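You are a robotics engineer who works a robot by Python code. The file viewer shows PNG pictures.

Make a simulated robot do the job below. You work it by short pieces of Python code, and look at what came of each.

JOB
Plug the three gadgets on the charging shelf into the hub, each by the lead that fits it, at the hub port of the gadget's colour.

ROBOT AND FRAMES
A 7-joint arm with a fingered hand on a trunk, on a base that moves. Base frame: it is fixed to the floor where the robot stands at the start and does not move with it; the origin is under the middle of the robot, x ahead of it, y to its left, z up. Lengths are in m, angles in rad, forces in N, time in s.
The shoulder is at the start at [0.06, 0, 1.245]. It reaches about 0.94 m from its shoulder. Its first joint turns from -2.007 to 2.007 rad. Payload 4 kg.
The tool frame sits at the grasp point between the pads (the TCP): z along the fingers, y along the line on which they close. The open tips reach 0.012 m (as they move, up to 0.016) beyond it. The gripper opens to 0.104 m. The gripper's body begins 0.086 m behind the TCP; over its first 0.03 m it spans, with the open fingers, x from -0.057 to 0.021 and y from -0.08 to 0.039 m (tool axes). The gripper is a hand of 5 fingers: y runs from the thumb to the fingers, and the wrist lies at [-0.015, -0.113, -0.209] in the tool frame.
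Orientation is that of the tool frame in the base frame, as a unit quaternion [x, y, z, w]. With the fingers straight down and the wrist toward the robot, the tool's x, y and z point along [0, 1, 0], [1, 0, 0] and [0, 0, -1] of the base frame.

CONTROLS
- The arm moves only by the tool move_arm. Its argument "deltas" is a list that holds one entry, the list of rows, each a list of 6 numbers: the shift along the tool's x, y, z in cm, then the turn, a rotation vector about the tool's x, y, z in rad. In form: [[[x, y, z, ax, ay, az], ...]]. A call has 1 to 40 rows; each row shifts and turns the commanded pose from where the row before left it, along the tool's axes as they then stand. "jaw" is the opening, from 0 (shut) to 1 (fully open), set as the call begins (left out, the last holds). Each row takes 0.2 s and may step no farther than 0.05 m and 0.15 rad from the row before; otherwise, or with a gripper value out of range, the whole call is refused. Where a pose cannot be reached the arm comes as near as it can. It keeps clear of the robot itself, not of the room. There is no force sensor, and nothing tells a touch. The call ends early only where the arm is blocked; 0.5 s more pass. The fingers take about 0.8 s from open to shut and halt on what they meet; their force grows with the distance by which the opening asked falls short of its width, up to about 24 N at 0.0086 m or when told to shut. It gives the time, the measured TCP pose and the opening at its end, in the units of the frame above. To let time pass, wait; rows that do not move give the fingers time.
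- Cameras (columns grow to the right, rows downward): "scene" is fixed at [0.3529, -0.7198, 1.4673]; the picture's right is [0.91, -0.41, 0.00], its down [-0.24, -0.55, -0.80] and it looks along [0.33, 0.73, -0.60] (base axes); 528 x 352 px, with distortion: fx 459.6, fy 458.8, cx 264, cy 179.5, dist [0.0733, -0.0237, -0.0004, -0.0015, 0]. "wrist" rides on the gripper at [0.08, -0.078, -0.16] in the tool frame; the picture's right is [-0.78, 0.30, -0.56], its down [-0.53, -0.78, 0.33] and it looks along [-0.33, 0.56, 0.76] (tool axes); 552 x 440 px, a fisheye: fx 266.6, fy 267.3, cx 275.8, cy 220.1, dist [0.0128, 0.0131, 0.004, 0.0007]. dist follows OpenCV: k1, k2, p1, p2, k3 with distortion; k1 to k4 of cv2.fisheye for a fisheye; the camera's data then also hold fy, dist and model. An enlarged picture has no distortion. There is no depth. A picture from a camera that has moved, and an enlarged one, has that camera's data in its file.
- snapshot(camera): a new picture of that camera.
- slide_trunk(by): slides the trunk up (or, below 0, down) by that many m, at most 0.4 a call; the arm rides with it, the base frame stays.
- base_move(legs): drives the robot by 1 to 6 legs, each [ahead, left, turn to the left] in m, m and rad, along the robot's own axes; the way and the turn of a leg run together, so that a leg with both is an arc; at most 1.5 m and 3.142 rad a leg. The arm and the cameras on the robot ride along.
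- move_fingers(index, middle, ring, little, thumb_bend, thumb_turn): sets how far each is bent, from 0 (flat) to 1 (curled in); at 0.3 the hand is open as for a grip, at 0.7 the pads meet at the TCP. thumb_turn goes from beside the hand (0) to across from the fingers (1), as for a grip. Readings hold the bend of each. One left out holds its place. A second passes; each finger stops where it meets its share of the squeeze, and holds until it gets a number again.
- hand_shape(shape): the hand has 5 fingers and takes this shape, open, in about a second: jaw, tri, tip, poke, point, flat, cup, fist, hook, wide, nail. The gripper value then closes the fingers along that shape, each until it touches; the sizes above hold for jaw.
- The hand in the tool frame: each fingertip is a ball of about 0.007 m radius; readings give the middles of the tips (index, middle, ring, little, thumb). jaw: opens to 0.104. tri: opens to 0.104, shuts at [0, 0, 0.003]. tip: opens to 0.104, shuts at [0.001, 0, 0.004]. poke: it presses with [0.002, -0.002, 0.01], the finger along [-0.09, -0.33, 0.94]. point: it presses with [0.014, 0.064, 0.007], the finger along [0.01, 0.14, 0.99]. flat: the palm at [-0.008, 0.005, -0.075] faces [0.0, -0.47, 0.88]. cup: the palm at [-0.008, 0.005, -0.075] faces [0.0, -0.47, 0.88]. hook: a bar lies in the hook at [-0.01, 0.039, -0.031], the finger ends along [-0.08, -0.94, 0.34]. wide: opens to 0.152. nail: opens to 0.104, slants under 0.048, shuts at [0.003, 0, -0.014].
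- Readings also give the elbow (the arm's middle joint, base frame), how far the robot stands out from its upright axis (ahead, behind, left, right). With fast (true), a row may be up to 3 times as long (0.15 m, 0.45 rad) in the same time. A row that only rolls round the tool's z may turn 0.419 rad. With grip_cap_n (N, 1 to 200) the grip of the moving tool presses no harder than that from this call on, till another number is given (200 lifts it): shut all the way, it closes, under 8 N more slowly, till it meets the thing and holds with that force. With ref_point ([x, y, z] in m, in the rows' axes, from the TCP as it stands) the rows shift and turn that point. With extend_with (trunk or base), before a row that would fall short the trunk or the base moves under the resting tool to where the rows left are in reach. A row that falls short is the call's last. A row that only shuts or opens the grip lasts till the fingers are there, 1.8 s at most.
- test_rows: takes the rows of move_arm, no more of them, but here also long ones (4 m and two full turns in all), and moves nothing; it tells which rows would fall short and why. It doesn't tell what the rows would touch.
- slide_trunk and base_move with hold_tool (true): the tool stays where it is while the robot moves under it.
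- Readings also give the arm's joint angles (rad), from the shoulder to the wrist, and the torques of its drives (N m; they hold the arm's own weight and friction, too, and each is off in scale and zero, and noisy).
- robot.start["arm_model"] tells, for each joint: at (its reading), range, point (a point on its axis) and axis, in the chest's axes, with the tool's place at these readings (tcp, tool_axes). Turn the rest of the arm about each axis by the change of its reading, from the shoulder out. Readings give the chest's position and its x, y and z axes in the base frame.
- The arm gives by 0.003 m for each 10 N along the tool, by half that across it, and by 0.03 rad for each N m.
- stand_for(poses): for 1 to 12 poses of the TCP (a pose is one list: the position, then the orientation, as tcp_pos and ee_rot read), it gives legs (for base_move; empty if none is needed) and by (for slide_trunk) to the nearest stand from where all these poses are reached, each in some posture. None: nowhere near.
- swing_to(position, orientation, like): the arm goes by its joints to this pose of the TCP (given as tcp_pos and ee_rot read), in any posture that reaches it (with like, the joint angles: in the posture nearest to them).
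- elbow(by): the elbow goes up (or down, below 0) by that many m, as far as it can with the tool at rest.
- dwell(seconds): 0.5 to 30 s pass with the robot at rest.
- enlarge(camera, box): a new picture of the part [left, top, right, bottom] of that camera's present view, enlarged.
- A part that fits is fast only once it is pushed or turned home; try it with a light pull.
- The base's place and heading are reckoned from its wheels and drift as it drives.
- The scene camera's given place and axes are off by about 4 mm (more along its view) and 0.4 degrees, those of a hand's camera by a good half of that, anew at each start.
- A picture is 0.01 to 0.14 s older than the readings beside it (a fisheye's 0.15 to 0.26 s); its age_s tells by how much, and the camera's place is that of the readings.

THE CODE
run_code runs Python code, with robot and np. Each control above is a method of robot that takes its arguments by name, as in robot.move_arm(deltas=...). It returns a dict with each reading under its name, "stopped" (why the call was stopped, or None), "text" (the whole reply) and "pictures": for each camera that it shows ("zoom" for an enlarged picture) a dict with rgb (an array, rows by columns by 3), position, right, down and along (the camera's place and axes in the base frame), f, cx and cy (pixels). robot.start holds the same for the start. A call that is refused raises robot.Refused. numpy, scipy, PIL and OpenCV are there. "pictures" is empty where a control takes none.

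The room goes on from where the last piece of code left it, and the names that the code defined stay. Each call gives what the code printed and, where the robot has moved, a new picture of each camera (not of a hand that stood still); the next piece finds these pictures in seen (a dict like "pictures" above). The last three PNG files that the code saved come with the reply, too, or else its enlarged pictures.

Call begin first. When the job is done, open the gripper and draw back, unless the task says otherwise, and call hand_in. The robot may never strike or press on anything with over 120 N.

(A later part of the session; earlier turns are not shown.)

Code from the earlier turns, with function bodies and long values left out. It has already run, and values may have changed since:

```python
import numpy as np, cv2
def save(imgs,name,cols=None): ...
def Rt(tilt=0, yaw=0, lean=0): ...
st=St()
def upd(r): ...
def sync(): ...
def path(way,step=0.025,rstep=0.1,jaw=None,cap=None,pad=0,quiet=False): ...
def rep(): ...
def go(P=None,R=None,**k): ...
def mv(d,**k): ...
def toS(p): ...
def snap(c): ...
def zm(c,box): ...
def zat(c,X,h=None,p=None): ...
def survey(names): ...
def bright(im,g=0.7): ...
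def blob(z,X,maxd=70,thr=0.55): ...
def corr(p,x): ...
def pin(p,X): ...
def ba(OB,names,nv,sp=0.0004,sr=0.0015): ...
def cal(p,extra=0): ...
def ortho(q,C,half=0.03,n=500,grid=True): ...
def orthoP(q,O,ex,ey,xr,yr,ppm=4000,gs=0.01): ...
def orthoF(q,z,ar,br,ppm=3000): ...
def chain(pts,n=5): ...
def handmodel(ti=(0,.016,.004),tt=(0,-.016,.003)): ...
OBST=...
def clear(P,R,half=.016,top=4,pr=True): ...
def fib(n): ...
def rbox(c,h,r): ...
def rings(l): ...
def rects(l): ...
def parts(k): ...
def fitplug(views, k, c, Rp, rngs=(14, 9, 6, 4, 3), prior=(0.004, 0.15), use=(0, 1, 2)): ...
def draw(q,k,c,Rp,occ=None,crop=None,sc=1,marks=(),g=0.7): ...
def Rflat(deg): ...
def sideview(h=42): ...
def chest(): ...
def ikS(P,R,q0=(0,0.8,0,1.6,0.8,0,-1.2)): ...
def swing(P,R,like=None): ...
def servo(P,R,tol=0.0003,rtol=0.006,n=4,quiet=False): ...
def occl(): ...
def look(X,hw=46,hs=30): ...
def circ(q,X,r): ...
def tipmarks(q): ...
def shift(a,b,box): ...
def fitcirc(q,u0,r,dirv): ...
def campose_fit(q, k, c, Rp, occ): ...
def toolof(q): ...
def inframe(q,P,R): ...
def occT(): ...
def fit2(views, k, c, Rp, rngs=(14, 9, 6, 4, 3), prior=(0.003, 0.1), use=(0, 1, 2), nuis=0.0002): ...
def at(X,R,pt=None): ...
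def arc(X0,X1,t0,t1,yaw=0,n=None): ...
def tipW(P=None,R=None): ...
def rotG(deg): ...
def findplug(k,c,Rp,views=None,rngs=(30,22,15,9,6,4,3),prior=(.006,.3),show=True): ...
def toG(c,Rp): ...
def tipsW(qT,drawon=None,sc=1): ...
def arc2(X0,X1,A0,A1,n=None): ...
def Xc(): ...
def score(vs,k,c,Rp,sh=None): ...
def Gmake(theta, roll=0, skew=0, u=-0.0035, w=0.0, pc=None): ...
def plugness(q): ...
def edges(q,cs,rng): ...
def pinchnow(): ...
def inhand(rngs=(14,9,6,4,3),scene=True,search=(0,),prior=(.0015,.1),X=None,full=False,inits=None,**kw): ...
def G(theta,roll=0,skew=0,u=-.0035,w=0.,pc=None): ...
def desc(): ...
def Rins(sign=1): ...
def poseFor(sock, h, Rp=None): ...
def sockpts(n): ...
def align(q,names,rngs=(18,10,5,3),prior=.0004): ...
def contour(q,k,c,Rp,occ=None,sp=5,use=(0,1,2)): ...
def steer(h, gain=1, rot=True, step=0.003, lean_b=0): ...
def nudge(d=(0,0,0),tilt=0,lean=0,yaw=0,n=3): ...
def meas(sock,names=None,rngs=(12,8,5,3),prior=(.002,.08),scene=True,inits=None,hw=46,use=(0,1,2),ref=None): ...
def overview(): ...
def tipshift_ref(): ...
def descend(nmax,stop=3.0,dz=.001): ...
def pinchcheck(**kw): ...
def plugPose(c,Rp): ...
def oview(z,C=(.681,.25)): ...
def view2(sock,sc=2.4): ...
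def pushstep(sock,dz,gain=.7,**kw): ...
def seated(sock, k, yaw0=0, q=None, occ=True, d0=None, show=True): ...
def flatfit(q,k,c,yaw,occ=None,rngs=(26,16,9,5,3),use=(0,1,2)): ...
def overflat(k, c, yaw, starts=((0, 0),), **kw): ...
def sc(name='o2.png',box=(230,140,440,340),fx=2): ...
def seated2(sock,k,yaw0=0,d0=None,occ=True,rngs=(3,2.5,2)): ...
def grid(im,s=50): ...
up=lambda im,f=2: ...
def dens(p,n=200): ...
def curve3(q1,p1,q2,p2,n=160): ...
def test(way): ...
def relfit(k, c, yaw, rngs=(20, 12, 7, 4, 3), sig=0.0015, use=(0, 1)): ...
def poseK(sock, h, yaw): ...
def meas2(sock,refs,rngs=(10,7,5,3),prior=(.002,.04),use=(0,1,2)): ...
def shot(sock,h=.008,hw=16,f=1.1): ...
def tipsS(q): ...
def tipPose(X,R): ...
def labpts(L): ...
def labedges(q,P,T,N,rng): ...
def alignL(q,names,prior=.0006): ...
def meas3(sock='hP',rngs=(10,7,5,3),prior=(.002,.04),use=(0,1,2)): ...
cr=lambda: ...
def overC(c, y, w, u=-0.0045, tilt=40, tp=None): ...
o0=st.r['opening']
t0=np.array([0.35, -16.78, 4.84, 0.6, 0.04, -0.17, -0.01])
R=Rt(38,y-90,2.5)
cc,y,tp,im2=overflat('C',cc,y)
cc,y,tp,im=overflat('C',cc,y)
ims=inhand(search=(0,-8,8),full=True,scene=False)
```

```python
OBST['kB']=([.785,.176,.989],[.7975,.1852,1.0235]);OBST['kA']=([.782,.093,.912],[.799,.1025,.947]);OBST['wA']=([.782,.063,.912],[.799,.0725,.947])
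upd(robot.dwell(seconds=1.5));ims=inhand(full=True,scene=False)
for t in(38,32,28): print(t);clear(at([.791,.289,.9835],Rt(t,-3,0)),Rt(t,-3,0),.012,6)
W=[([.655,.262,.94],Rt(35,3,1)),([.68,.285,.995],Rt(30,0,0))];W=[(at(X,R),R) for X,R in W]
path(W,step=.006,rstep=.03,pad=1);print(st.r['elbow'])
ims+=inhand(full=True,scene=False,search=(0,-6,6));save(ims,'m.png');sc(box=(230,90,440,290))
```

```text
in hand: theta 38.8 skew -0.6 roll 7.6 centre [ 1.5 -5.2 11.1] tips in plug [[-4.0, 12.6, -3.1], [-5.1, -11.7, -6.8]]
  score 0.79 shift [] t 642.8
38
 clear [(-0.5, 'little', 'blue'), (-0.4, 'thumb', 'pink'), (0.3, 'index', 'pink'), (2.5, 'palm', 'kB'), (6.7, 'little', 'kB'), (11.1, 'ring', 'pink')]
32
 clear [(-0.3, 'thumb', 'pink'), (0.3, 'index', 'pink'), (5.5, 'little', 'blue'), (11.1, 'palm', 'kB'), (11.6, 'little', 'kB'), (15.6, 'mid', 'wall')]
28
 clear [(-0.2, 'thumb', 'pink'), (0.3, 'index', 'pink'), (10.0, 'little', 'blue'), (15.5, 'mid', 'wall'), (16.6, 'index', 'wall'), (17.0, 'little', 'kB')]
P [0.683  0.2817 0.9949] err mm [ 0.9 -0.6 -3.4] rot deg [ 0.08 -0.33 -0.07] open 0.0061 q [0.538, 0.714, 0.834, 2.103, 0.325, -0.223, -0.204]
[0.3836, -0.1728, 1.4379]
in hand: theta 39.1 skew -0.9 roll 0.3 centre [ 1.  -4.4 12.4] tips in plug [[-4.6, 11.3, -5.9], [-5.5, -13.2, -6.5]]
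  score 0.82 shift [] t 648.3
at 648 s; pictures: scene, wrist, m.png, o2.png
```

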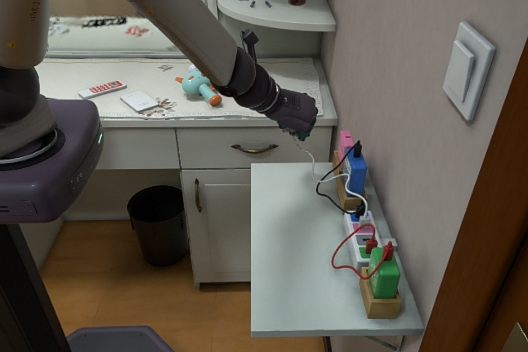

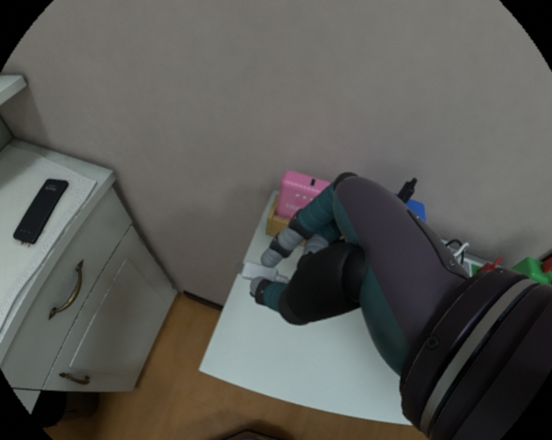

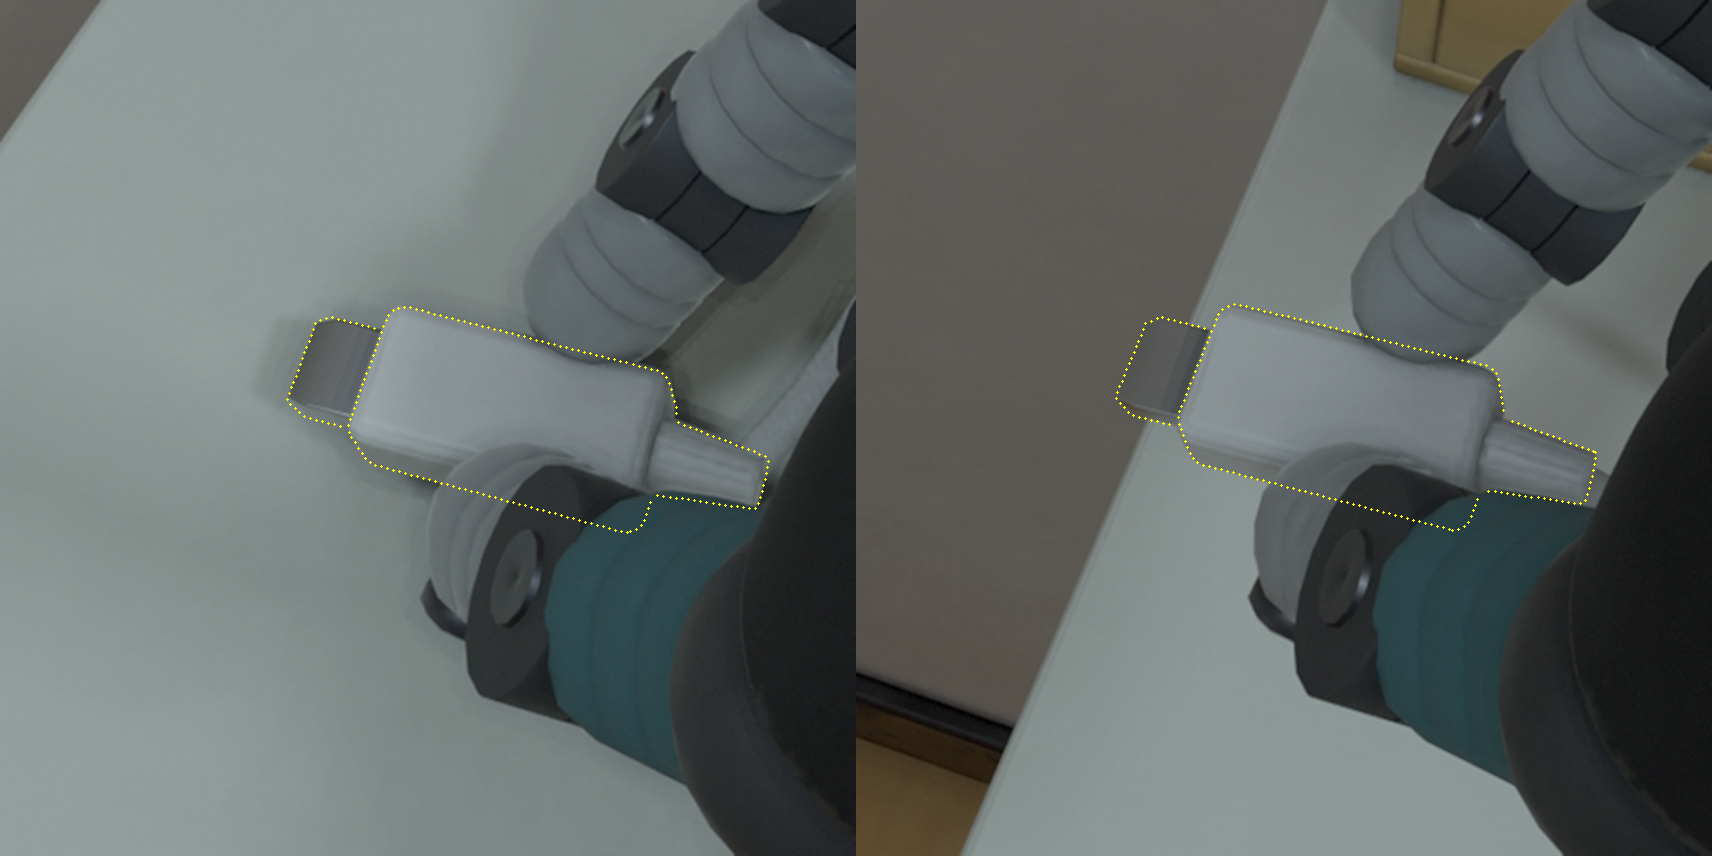

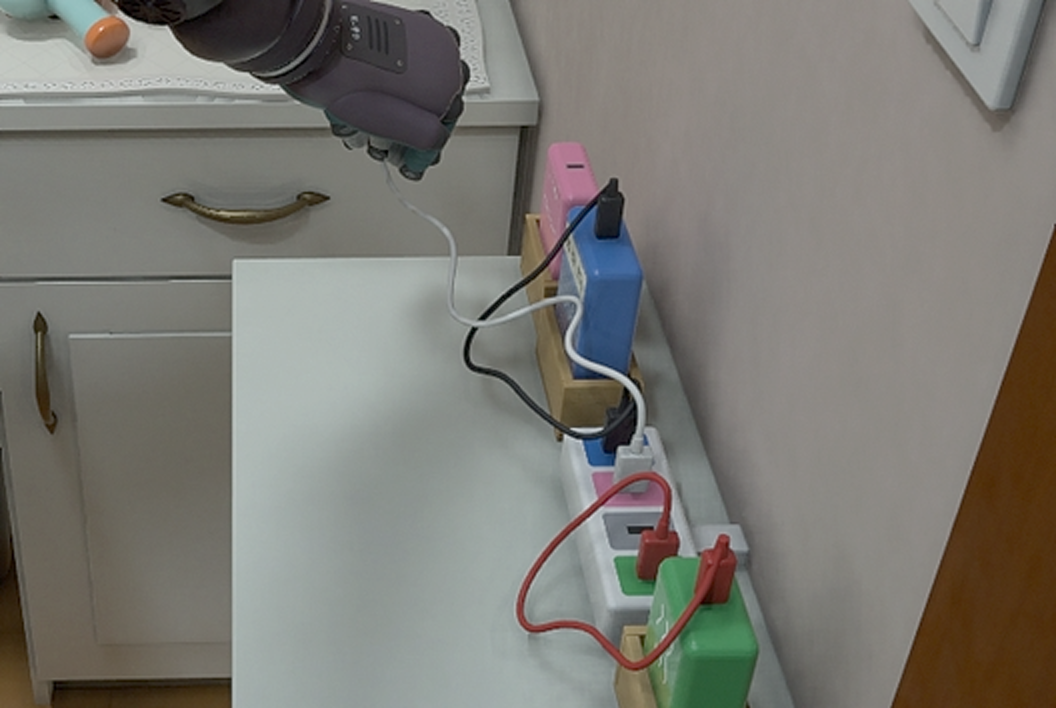

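```python
R=Rt(31,-1,0)
path([(at([.72,.295,1.015],R),R),(at([.755,.293,1.015],R),R)],step=.006,pad=1);a=sc(None,(280,90,420,250),1.6);ims=inhand(full=True,scene=False)
go(at([.7905,.289,1.008],R),R,step=.005,pad=1);b=sc(None,(280,90,420,250),1.6);ims+=inhand(full=True,scene=False);save([a,b],'o2.png');save(ims,'m.png');print(st.r['joint torques'])
```

```text
P [0.7549 0.2886 1.0145] err mm [-2.1 -1.7 -3.8] rot deg [-0.32 -0.07  0.1 ] open 0.0061 q [0.372, 0.716, 0.674, 1.854, 0.396, -0.044, -0.199]
in hand: theta 38.7 skew -0.3 roll 19.3 centre [ 0.5 -3.6 13.8] tips in plug [[-4.8, 12.4, -3.6], [-6.0, -10.6, -12.2]]
  score 0.7 shift [] t 652.1
P [0.7921 0.2844 1.0091] err mm [-0.4 -1.9 -2.2] rot deg [-0.31 -0.04  0.01] open 0.0061 q [0.323, 0.778, 0.611, 1.728, 0.386, 0.016, -0.204]
in hand: theta 39.6 skew -1.0 roll 9.2 centre [ 1.2 -4.8 11.8] tips in plug [[-4.4, 12.3, -3.5], [-5.3, -11.8, -7.9]]
  score 0.74 shift [] t 655.0
[0.34, -18.49, 2.38, -4.88, 0.05, -0.49, 0.0]
at 655 s; pictures: scene, wrist, o2.png, m.png
```

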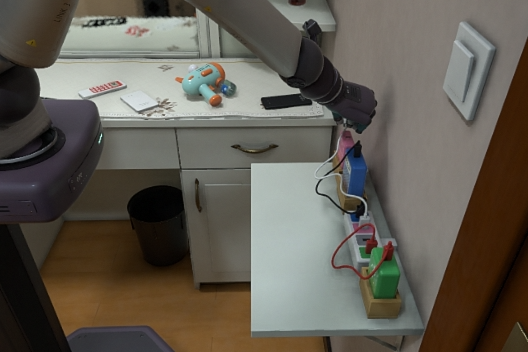

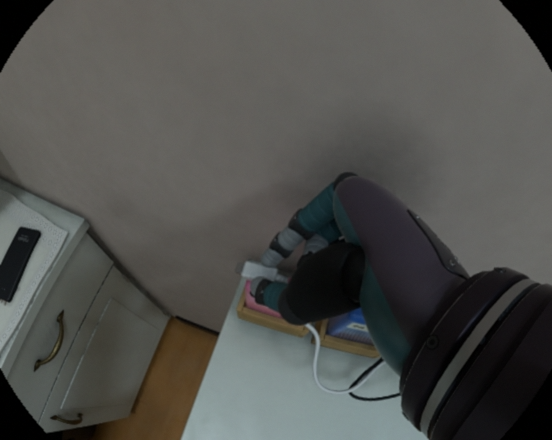

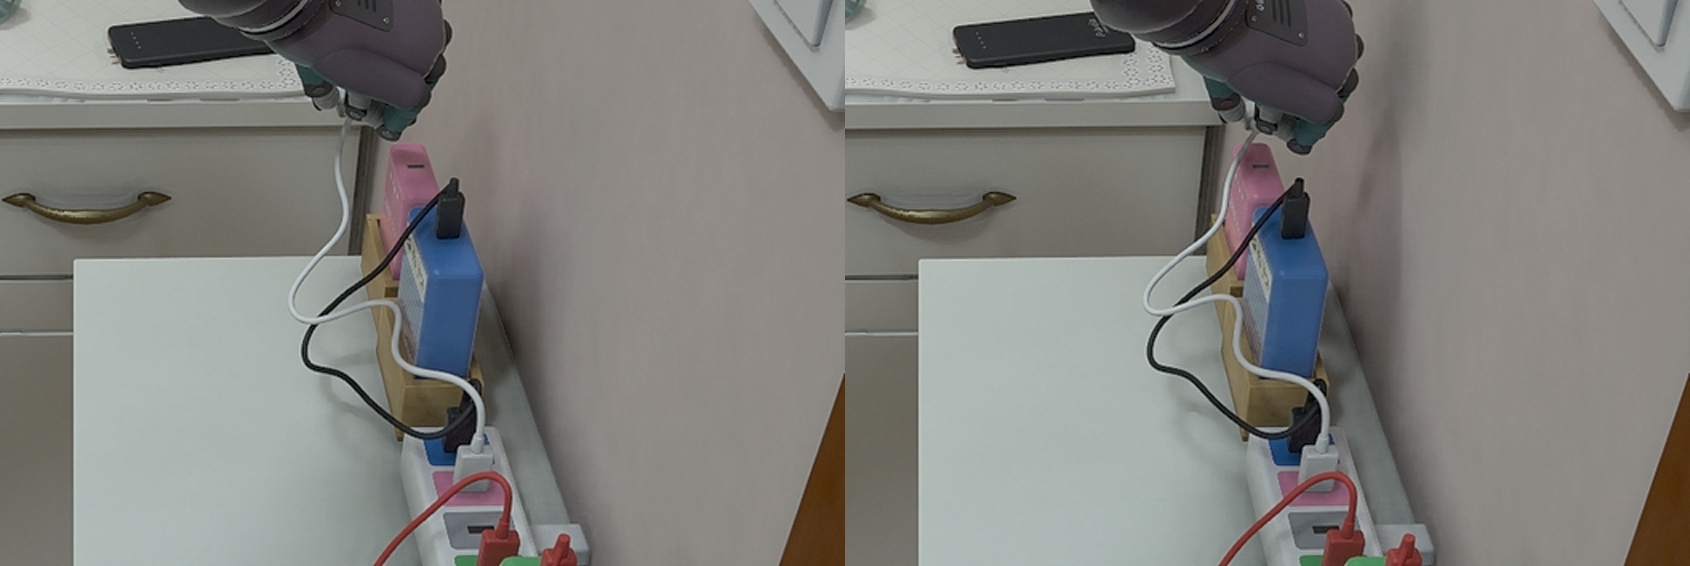

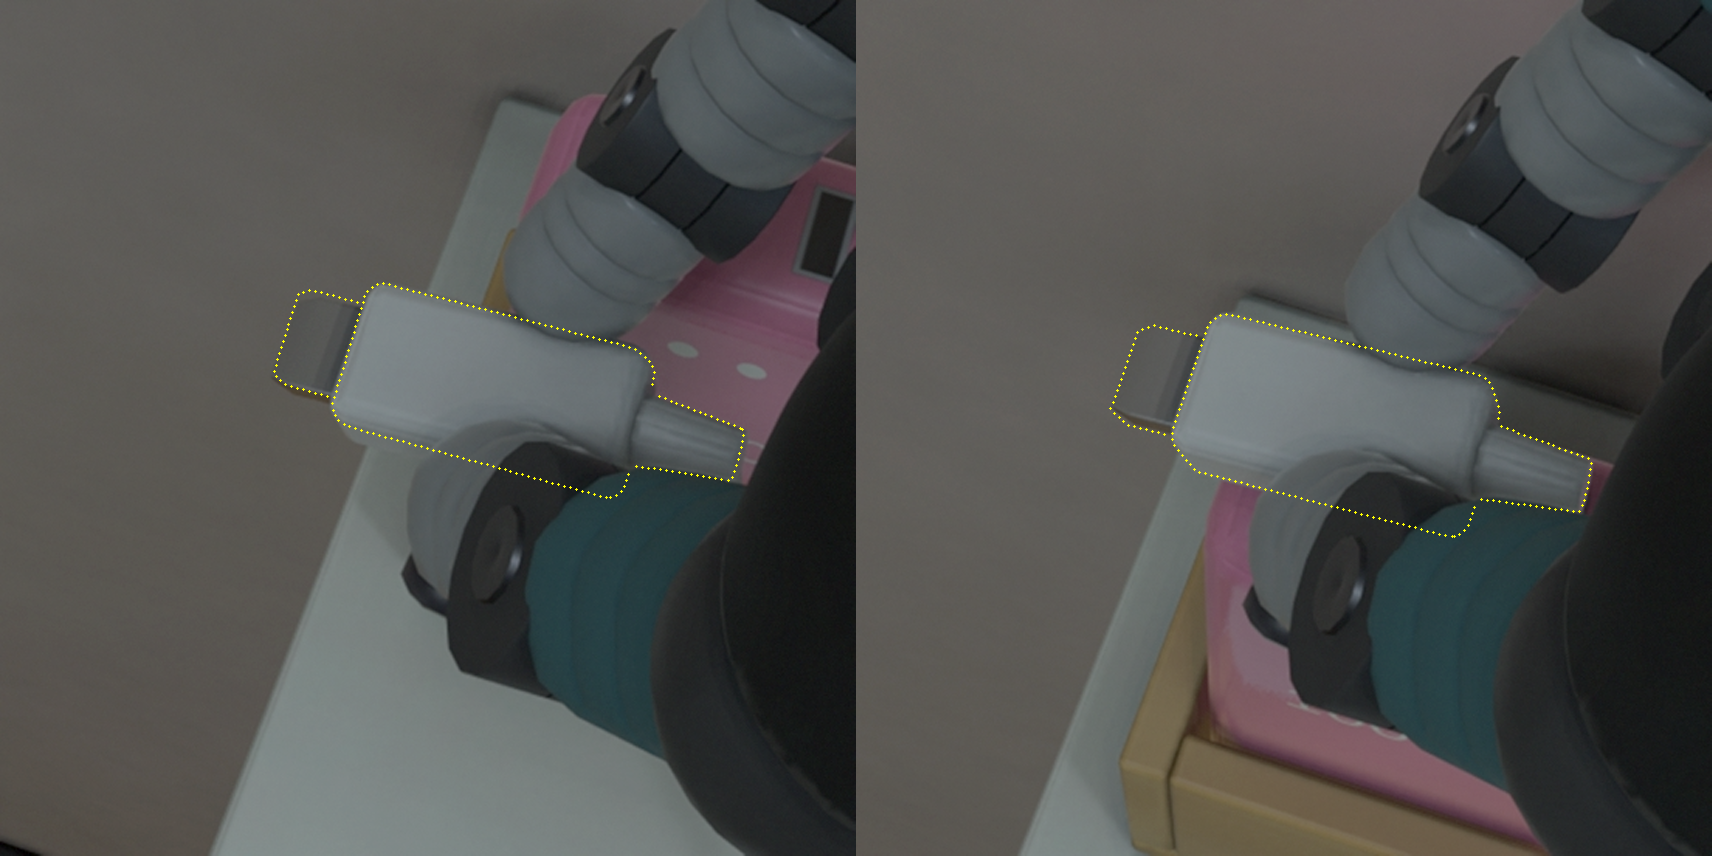

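```python
st.gc,st.gR=G(39,roll=4,skew=-.8,u=-.0048,w=-.0055);st.gc[1]=-.0048;print(st.gc)
R=Rt(33,0,0);cT=np.array([.7912,.291,.977+.0045]);P=cT+[0,0,.005]-R@st.gc;clear(P,R,.012,5)
go(P,R,step=.003,rstep=.02,pad=2)
def lookP():
    ims=inhand(full=True,scene=False,prior=(.0008,.04));qw,qs,P,Rr=st.last;c=P+Rr@st.gc;Rp=Rr@st.gR;print('plug world',c,'axis',Rp[:,0].round(3),'side',Rp[:,1].round(3),st.r['joint torques'],st.r['fingertips'][0],st.r['fingertips'][4])
    q=cal(zat('scene',[.791,.28,.985],18));im=draw(q,'C',c,Rp,None,sc=1.7)
    for a_ in(.7812,.8012):
        for b_ in np.linspace(.24,.302,16): cv2.circle(im,tuple((pin(q,[a_,b_,.977])*1.7).round().astype(int)),1,(0,255,255),-1)
    return [ims[0],im]
save(lookP(),'m.png')
```

```text
[ 0.0013 -0.0048  0.0117]
 clear [(8.6, 'thumb', 'pink'), (9.6, 'index', 'pink'), (11.0, 'mid', 'wall'), (12.0, 'index', 'wall'), (12.4, 'little', 'blue')]
P [0.7943 0.2824 0.9935] err mm [-1.7 -1.1 -2.1] rot deg [-0.26 -0.26  0.04] open 0.0061 q [0.401, 0.867, 0.696, 1.712, 0.342, -0.005, -0.246]
in hand: theta 39.5 skew -0.5 roll 6.7 centre [ 1.3 -5.  11.6] tips in plug [[-4.3, 12.3, -3.7], [-5.3, -12.0, -7.1]]
  score 0.79 shift [] t 657.6
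plug world [0.7897 0.2871 0.9845] axis [-0.01   0.993 -0.117] side [0.993 0.024 0.119] [0.12, -18.7, 2.98, -4.36, 0.05, -0.43, 0.01] [0.0011, 0.0089, 0.0044] [0.0004, -0.0156, 0.0032]
at 658 s; pictures: scene, wrist, m.png
```

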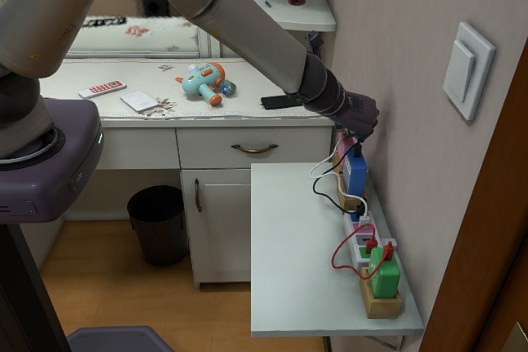

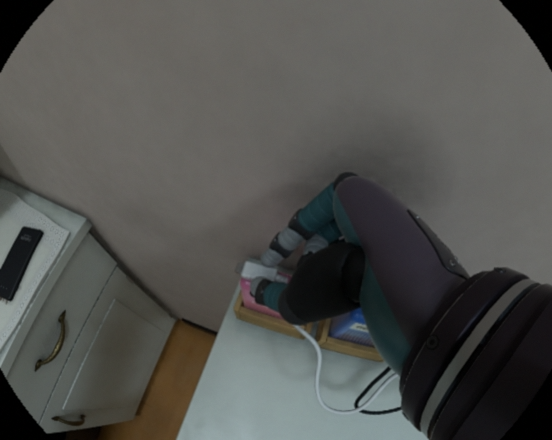

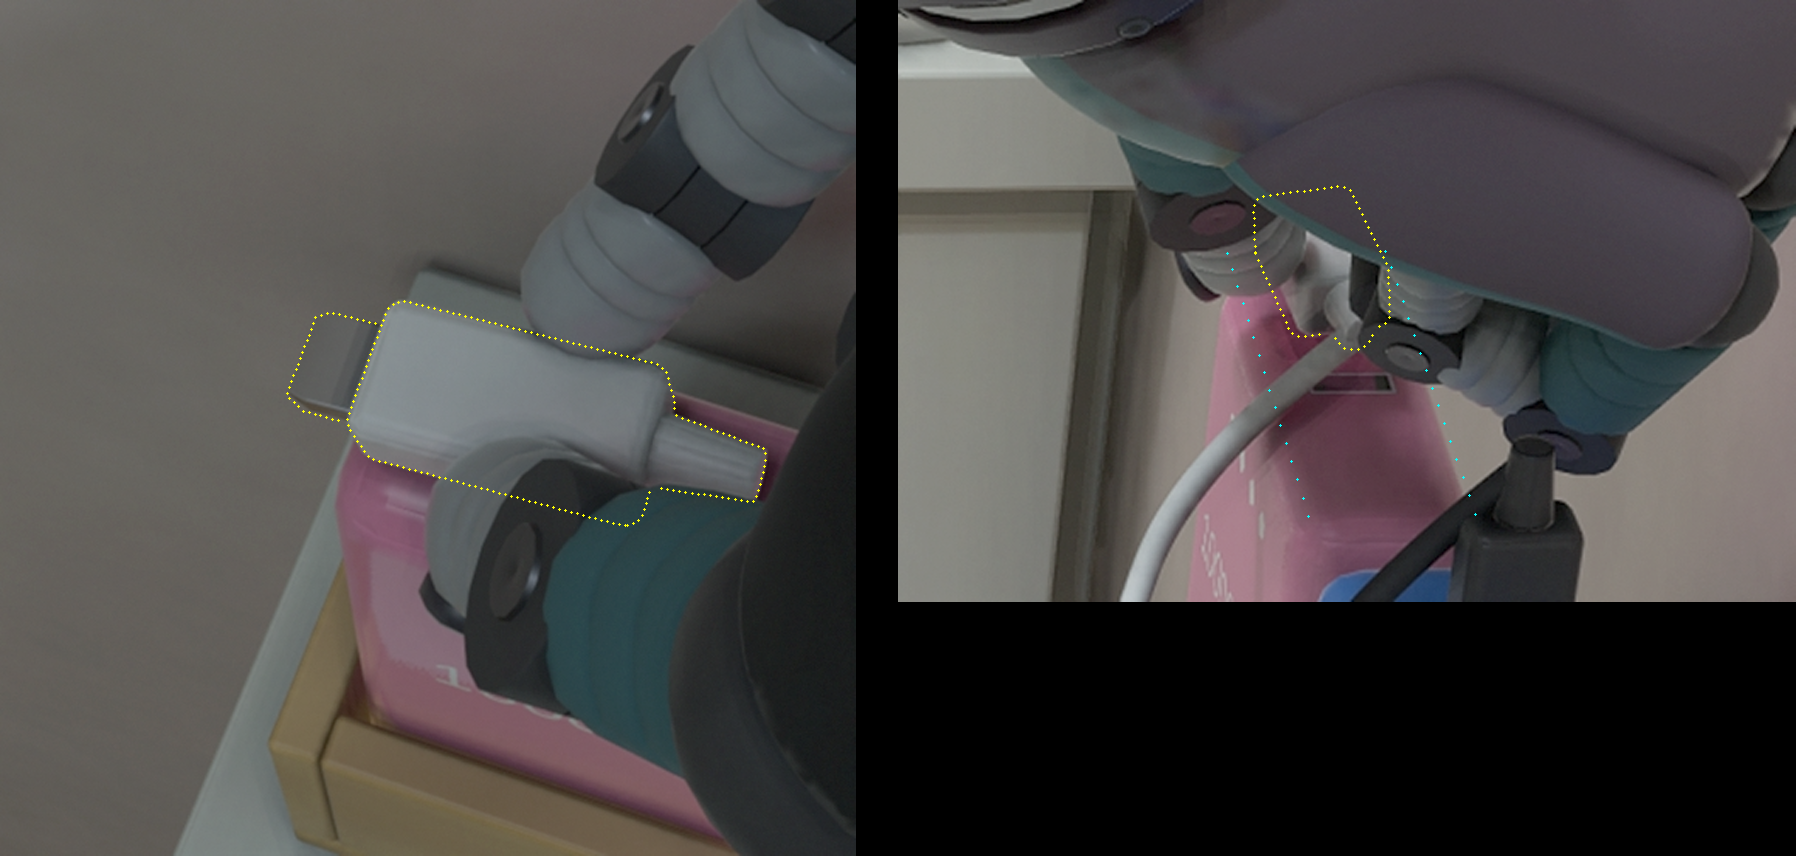

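```python
mv([0,0,-.002],step=.001,quiet=True);lookP()
mv([0,0,-.0015],step=.001,quiet=True);a=lookP()
mv([0,0,-.0012],step=.001,quiet=True);b=lookP();save(a+b,'m.png',2)
```

```text
in hand: theta 37.9 skew -0.5 roll 7.1 centre [ 1.6 -5.  11.5] tips in plug [[-4.2, 12.4, -3.5], [-5.3, -11.9, -7.1]]
  score 0.82 shift [] t 658.9
plug world [0.7912 0.2891 0.9838] axis [-0.009  0.996 -0.092] side [0.992 0.02  0.126] [0.35, -18.87, 2.99, -4.33, 0.01, -0.43, 0.01] [0.0011, 0.0089, 0.0044] [0.0004, -0.0156, 0.0032]
in hand: theta 34.5 skew -0.1 roll 5.9 centre [ 2.3 -5.  11.2] tips in plug [[-4.3, 12.4, -3.4], [-5.5, -12.0, -6.5]]
  score 0.8 shift [] t 660.0
plug world [0.7901 0.2888 0.9826] axis [-0.002  1.    -0.031] side [0.994 0.005 0.108] [0.0, -18.47, 2.93, -4.07, -0.02, -0.33, 0.0] [0.0011, 0.0089, 0.0044] [0.0004, -0.0156, 0.0032]
in hand: theta 35.0 skew 0.2 roll 2.9 centre [ 2.7 -4.9 10.8] tips in plug [[-3.7, 13.7, -3.1], [-3.9, -10.8, -6.0]]
  score 0.77 shift [] t 661.2
plug world [0.7909 0.2884 0.9812] axis [ 0.002  0.999 -0.039] side [0.998 0.    0.055] [0.2, -17.6, 3.07, -3.46, -0.08, -0.22, -0.05] [0.0015, 0.0106, 0.0049] [0.0023, -0.014, 0.0035]
at 661 s; pictures: scene, wrist, m.png
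```

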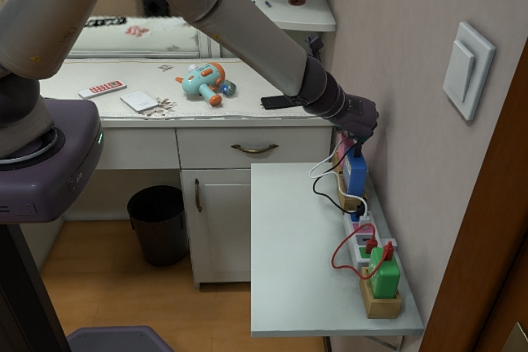

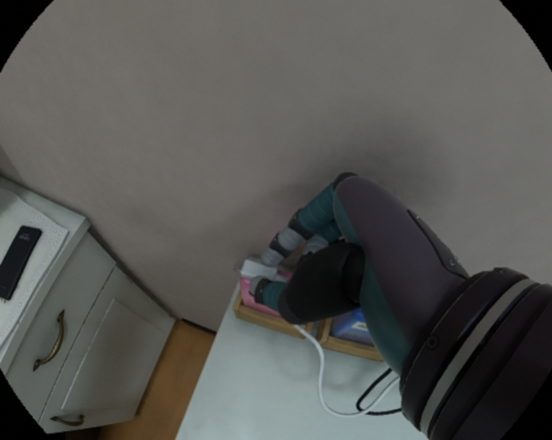

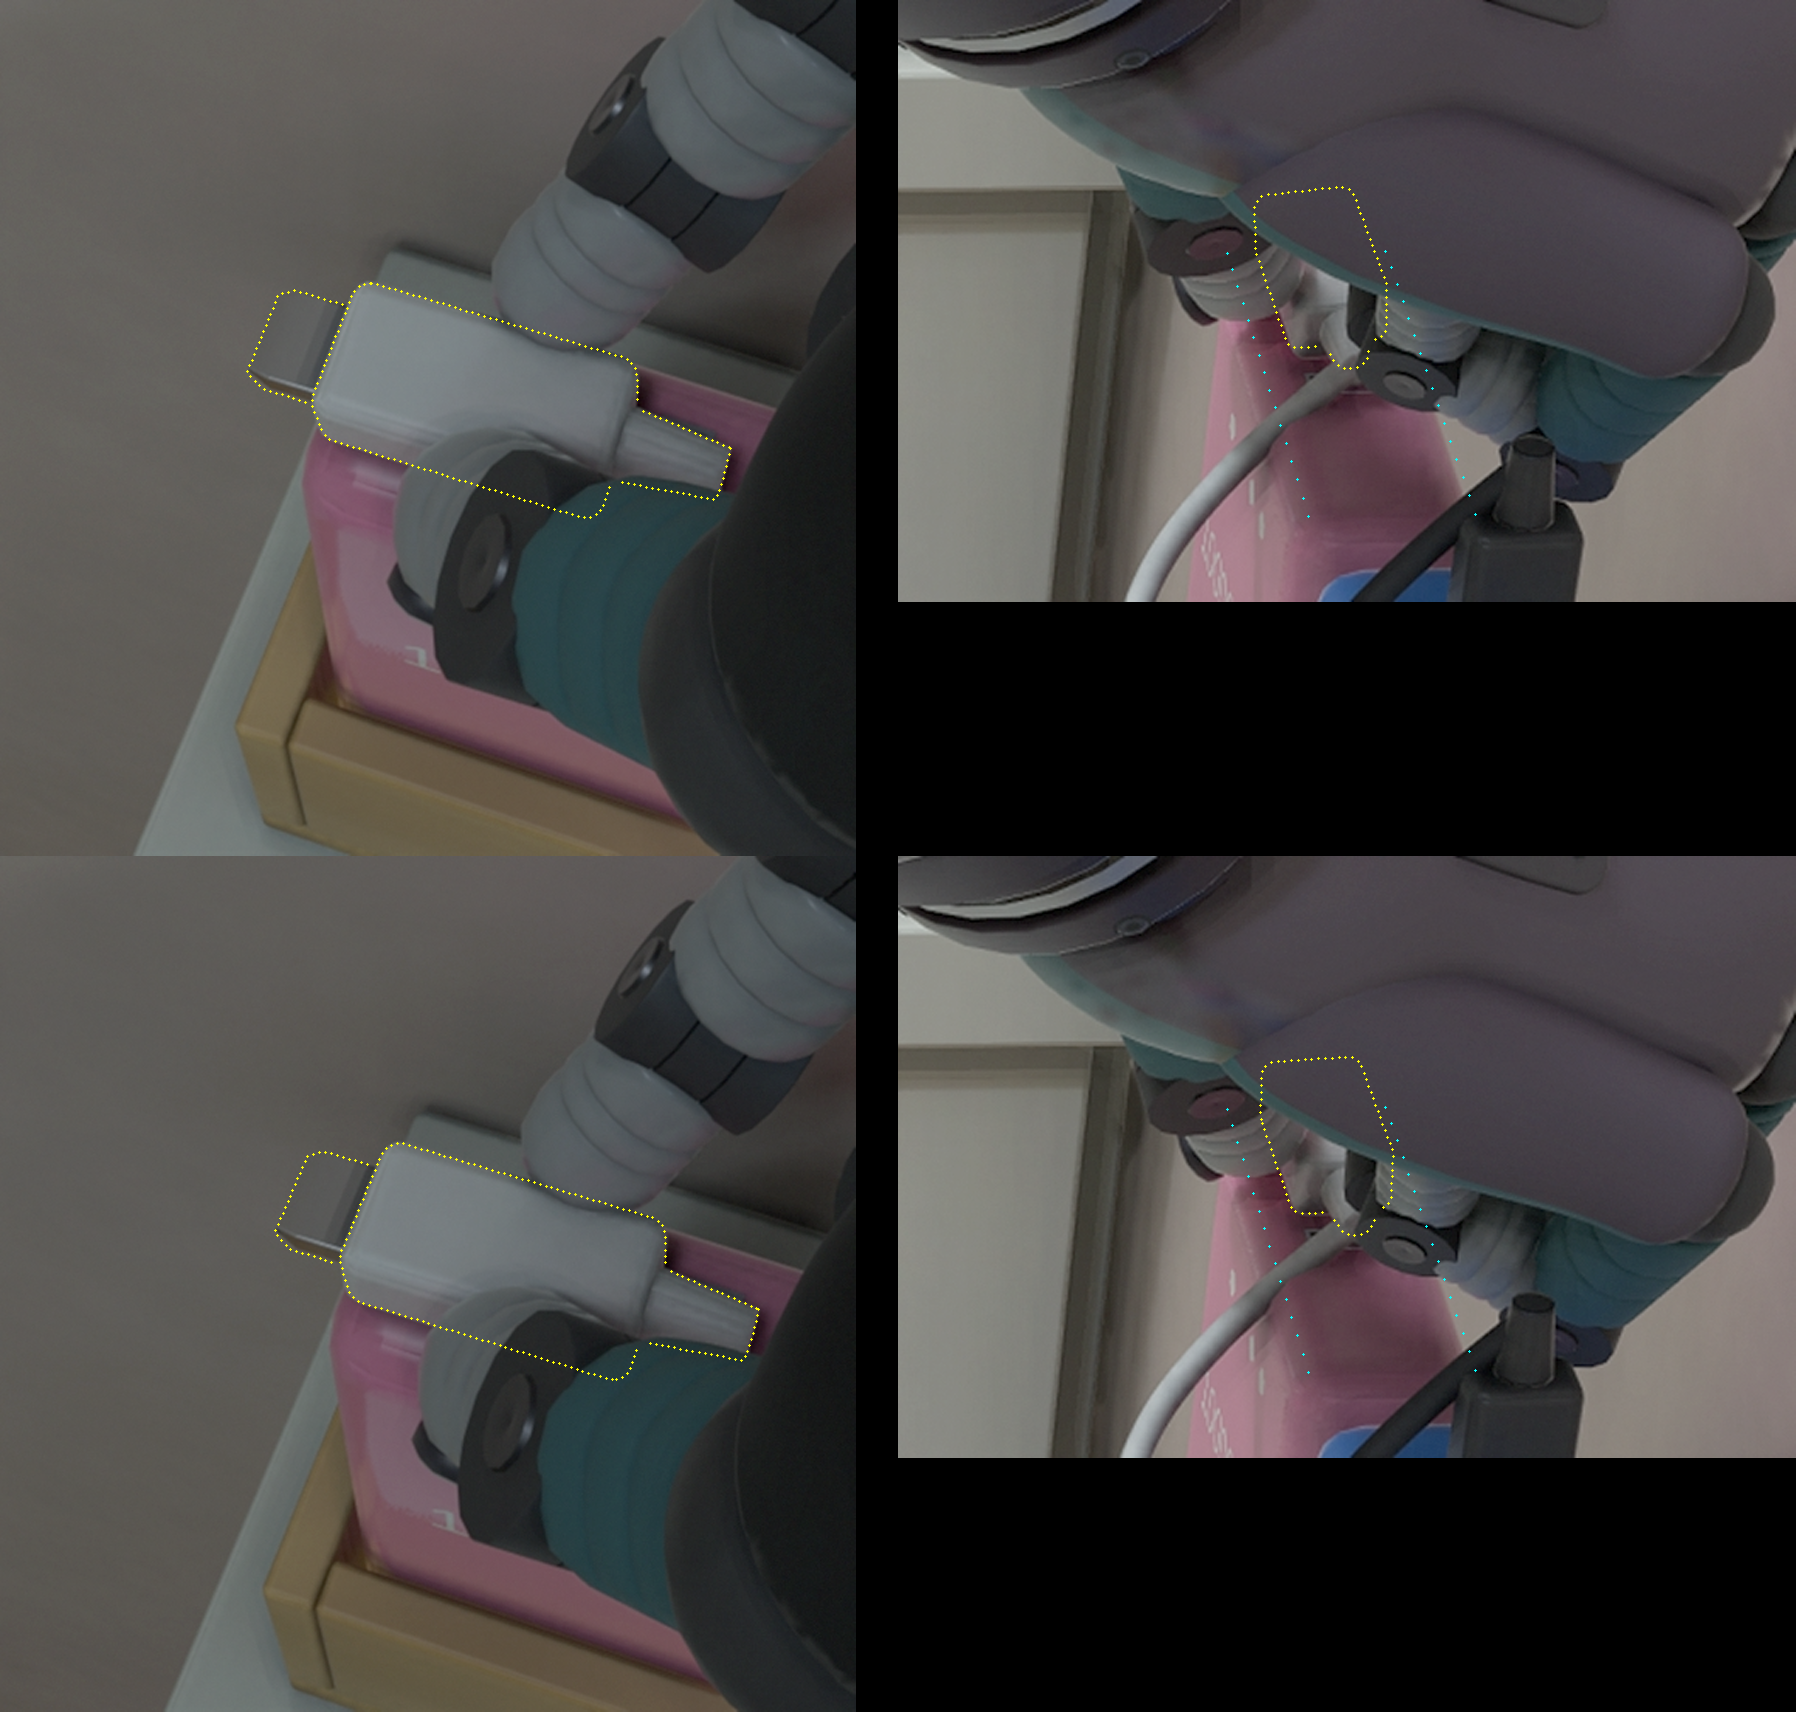

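```python
go(jaw=0,cap=1.5,pad=4,quiet=True);lookP()
for i in range(4):
    mv([0,0,-.0012],step=.0006,quiet=True);ims=lookP();print('   cmd z',st.cP[2].round(4),st.r['opening'])
    if st.r['joint torques'][1]>-15.2: break
save(ims,'m.png')
```

```text
in hand: theta 34.7 skew 0.4 roll 1.9 centre [ 2.6 -4.8 10.4] tips in plug [[-4.4, 13.0, -3.2], [-5.5, -12.3, -5.3]]
  score 0.79 shift [] t 663.2
plug world [0.791  0.2885 0.9813] axis [ 0.006  0.999 -0.034] side [ 0.999 -0.005  0.037] [0.42, -17.79, 2.86, -3.61, -0.07, -0.26, -0.08] [0.0007, 0.0101, 0.0042] [0.0006, -0.0153, 0.0027]
in hand: theta 34.5 skew 0.4 roll 2.1 centre [ 2.7 -4.7 10.3] tips in plug [[-4.4, 13.0, -3.1], [-5.5, -12.4, -5.2]]
  score 0.78 shift [] t 664.4
plug world [0.7886 0.2896 0.9808] axis [ 0.006  1.    -0.031] side [ 0.999 -0.004  0.041] [0.13, -17.52, 2.69, -3.45, -0.09, -0.17, -0.09] [0.0007, 0.0101, 0.0042] [0.0006, -0.0153, 0.0027]
   cmd z 0.9897 0.0079
in hand: theta 34.6 skew 0.4 roll 2.0 centre [ 2.9 -5.   9.7] tips in plug [[-4.2, 13.2, -2.5], [-5.3, -12.1, -4.5]]
  score 0.77 shift [] t 665.4
plug world [0.7902 0.288  0.9813] axis [ 0.007  0.999 -0.031] side [ 0.999 -0.006  0.038] [0.14, -17.11, 2.48, -3.28, -0.09, -0.21, -0.07] [0.0007, 0.0101, 0.0042] [0.0006, -0.0153, 0.0027]
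   cmd z 0.9885 0.0077
in hand: theta 34.7 skew 0.5 roll 1.7 centre [ 3.  -5.2  9.2] tips in plug [[-3.6, 12.6, -2.4], [-5.2, -12.0, -4.0]]
  score 0.78 shift [] t 666.3
plug world [0.7902 0.288  0.9814] axis [ 0.008  0.999 -0.034] side [ 0.999 -0.007  0.033] [-0.22, -16.91, 2.72, -3.27, -0.08, -0.19, -0.11] [0.0013, 0.0093, 0.0042] [0.0006, -0.0153, 0.0027]
   cmd z 0.9873 0.0081
in hand: theta 34.6 skew 0.6 roll 1.8 centre [ 3.5 -5.2  8.3] tips in plug [[-3.4, 12.5, -1.5], [-5.1, -12.0, -3.1]]
  score 0.77 shift [] t 667.5
plug world [0.7917 0.2882 0.9814] axis [ 0.01   0.999 -0.032] side [ 0.999 -0.009  0.037] [0.01, -16.26, 2.41, -2.68, -0.14, -0.08, -0.14] [0.0013, 0.0093, 0.0042] [0.0006, -0.0153, 0.0027]
   cmd z 0.9861 0.0081
at 668 s; pictures: scene, wrist, m.png
```

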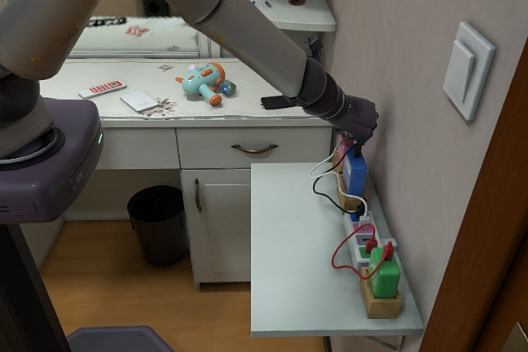

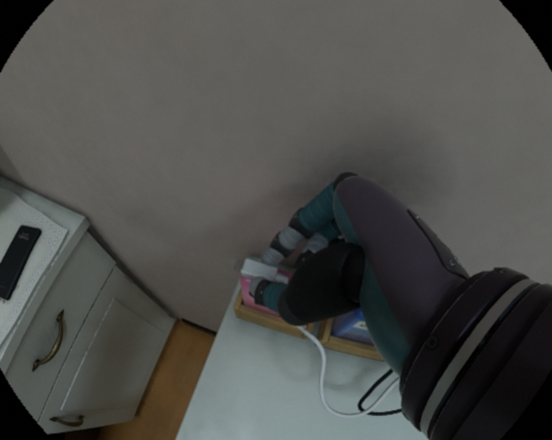

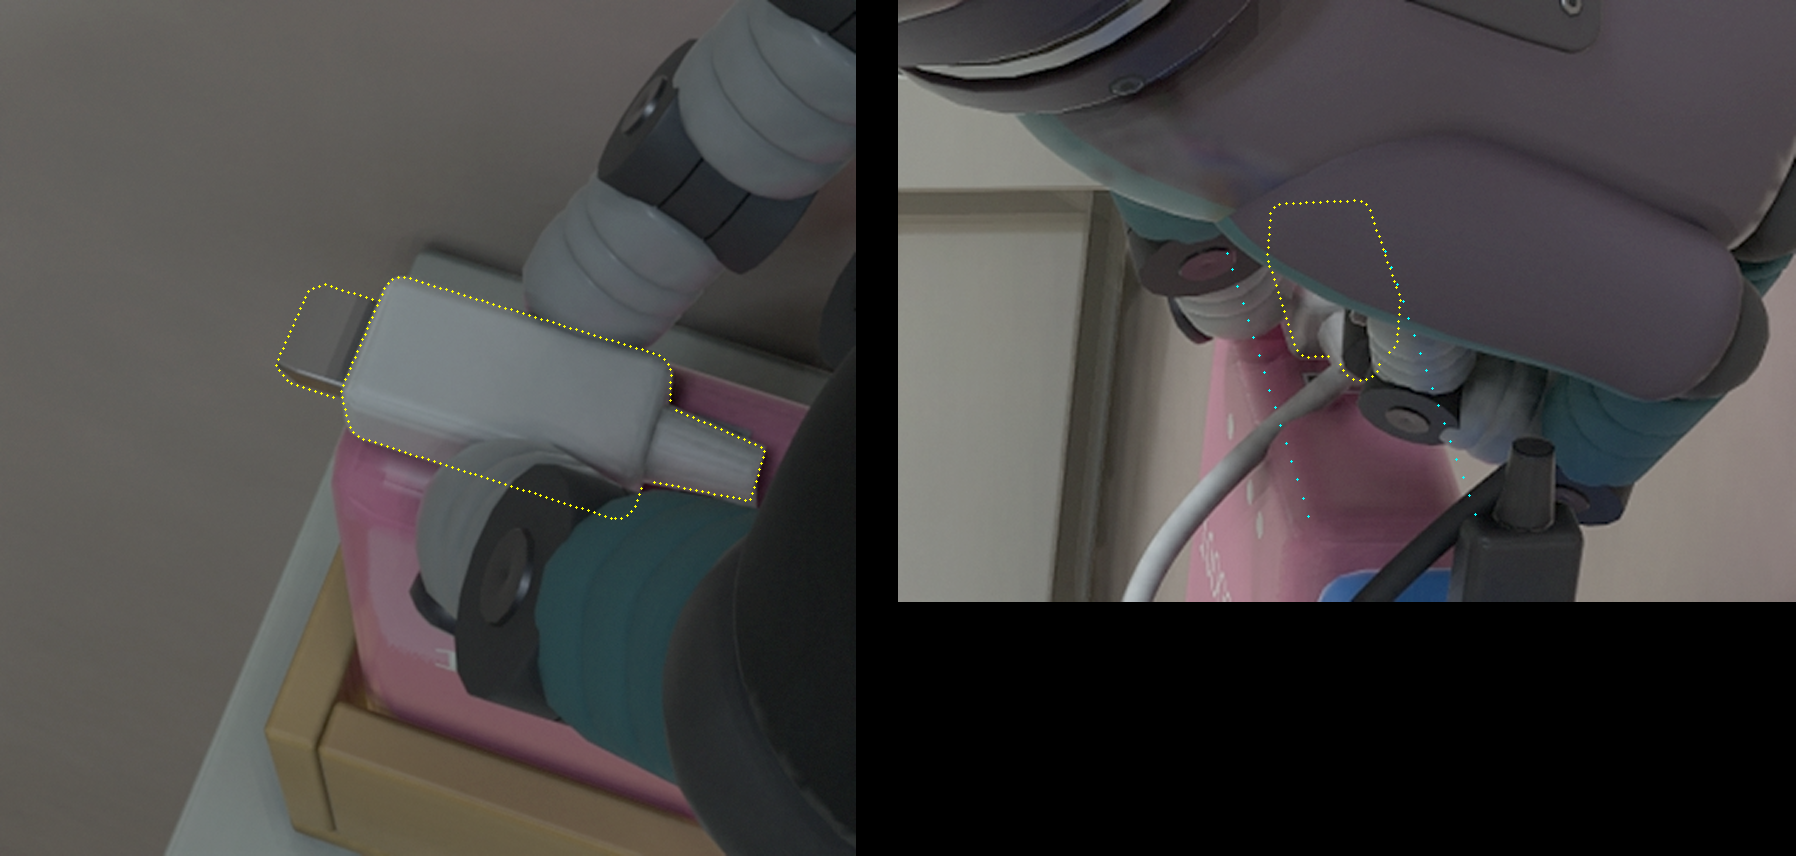

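```python
for i in range(3):
    mv([0,0,-.0011],step=.0006,quiet=True);ims=lookP();print('   cmd z',st.cP[2].round(4),st.r['opening'])
    if st.r['joint torques'][1]>-14.8: break
save(ims,'m.png')
```

```text
in hand: theta 34.3 skew 0.5 roll 2.1 centre [ 3.7 -5.4  8. ] tips in plug [[-3.4, 12.8, -1.0], [-5.0, -11.8, -2.8]]
  score 0.77 shift [] t 668.6
plug world [0.7919 0.2881 0.9815] axis [ 0.007  1.    -0.027] side [ 0.999 -0.006  0.044] [0.0, -15.93, 1.96, -2.67, -0.18, -0.01, -0.16] [0.0013, 0.0093, 0.0042] [0.0006, -0.0153, 0.0027]
   cmd z 0.985 0.0082
in hand: theta 34.5 skew 0.4 roll 1.4 centre [ 3.9 -5.7  7.9] tips in plug [[-3.5, 13.0, -1.0], [-4.2, -10.8, -3.7]]
  score 0.79 shift [] t 669.6
plug world [0.7914 0.2886 0.9818] axis [ 0.005  1.    -0.029] side [ 0.999 -0.004  0.034] [0.87, -15.0, 1.09, -2.4, -0.3, -0.13, -0.24] [0.0013, 0.0093, 0.0042] [0.0021, -0.0146, 0.0022]
   cmd z 0.9839 0.0083
in hand: theta 34.5 skew 0.8 roll 1.8 centre [ 4.1 -6.3  7.4] tips in plug [[-4.0, 13.3, -0.0], [-4.0, -11.9, -2.4]]
  score 0.78 shift [] t 670.8
plug world [0.7912 0.2887 0.982 ] axis [ 0.012  1.    -0.029] side [ 0.999 -0.011  0.043] [0.33, -13.83, 0.95, -1.37, -0.35, 0.12, -0.29] [0.0006, 0.0089, 0.0041] [0.0018, -0.0164, 0.003]
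   cmd z 0.9828 0.0087
at 671 s; pictures: scene, wrist, m.png
```

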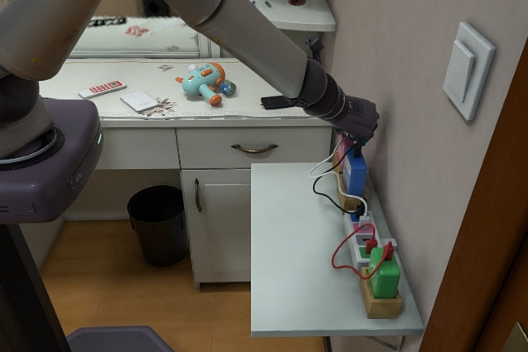

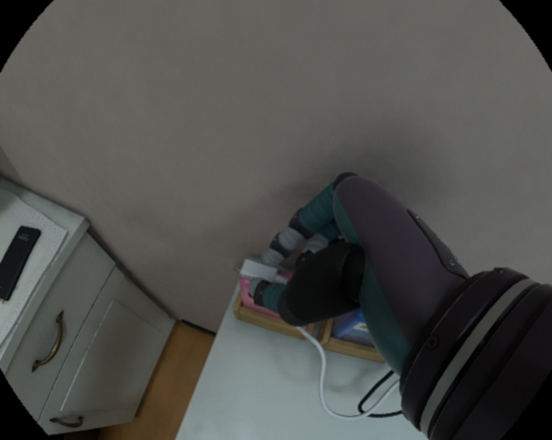

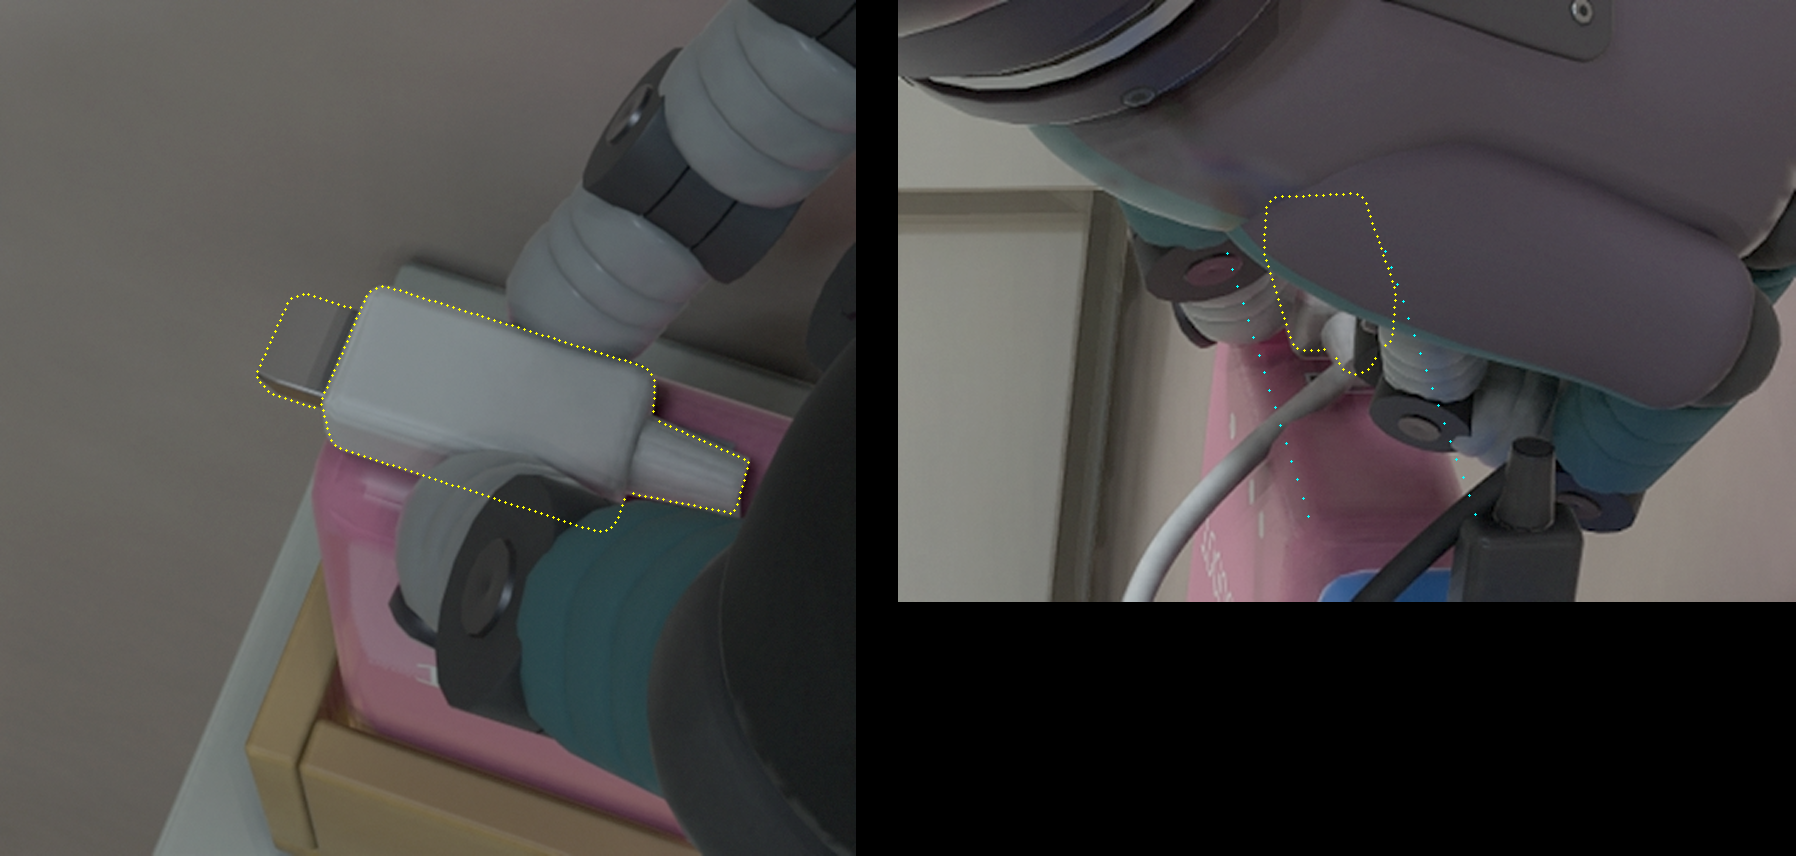

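```python
mv([0,0,.0018],step=.001,quiet=True)
go(jaw=0,cap=9,pad=5,quiet=True);lookP()
mv([0,0,.006],step=.001,quiet=True);mv([0,0,.025],step=.004,pad=1)
st.gc[2]+=.0005;ims=lookP();ims2=inhand(full=True,scene=False);save(ims,'m.png')
```

```text
in hand: theta 34.8 skew 0.0 roll 0.9 centre [ 4.4 -6.   8.1] tips in plug [[-2.9, 11.9, -1.3], [-3.9, -10.7, -2.9]]
  score 0.78 shift [] t 673.1
plug world [0.7908 0.2889 0.9808] axis [ 0.002  0.999 -0.036] side [ 1.    -0.001  0.026] [-0.47, -14.58, 1.58, -1.94, -0.28, 0.09, -0.24] [0.0026, 0.0079, 0.0046] [0.0025, -0.0147, 0.003]
P [0.7944 0.281  1.0133] err mm [-1.6 -2.5 -2.3] rot deg [-0.18 -0.14 -0.03] open 0.0037 q [0.394, 0.813, 0.684, 1.712, 0.356, 0.038, -0.223]
in hand: theta 36.1 skew 2.2 roll -3.0 centre [ 4.  -4.9  8.6] tips in plug [[-3.1, 12.7, -1.7], [-4.5, -11.1, -1.5]]
  score 0.74 shift [] t 677.2
plug world [0.7912 0.2889 1.0086] axis [ 0.04   0.998 -0.058] side [ 0.998 -0.043 -0.045] [0.37, -18.34, 2.93, -4.73, 0.08, -0.5, -0.01] [0.0014, 0.0097, 0.005] [0.0016, -0.0141, 0.0039]
in hand: theta 34.7 skew -1.1 roll -10.0 centre [ 3.3 -4.8  8.9] tips in plug [[-3.4, 11.9, -4.0], [-4.7, -11.6, -1.5]]
  score 0.77 shift [] t 677.7
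at 678 s; pictures: scene, wrist, m.png
```

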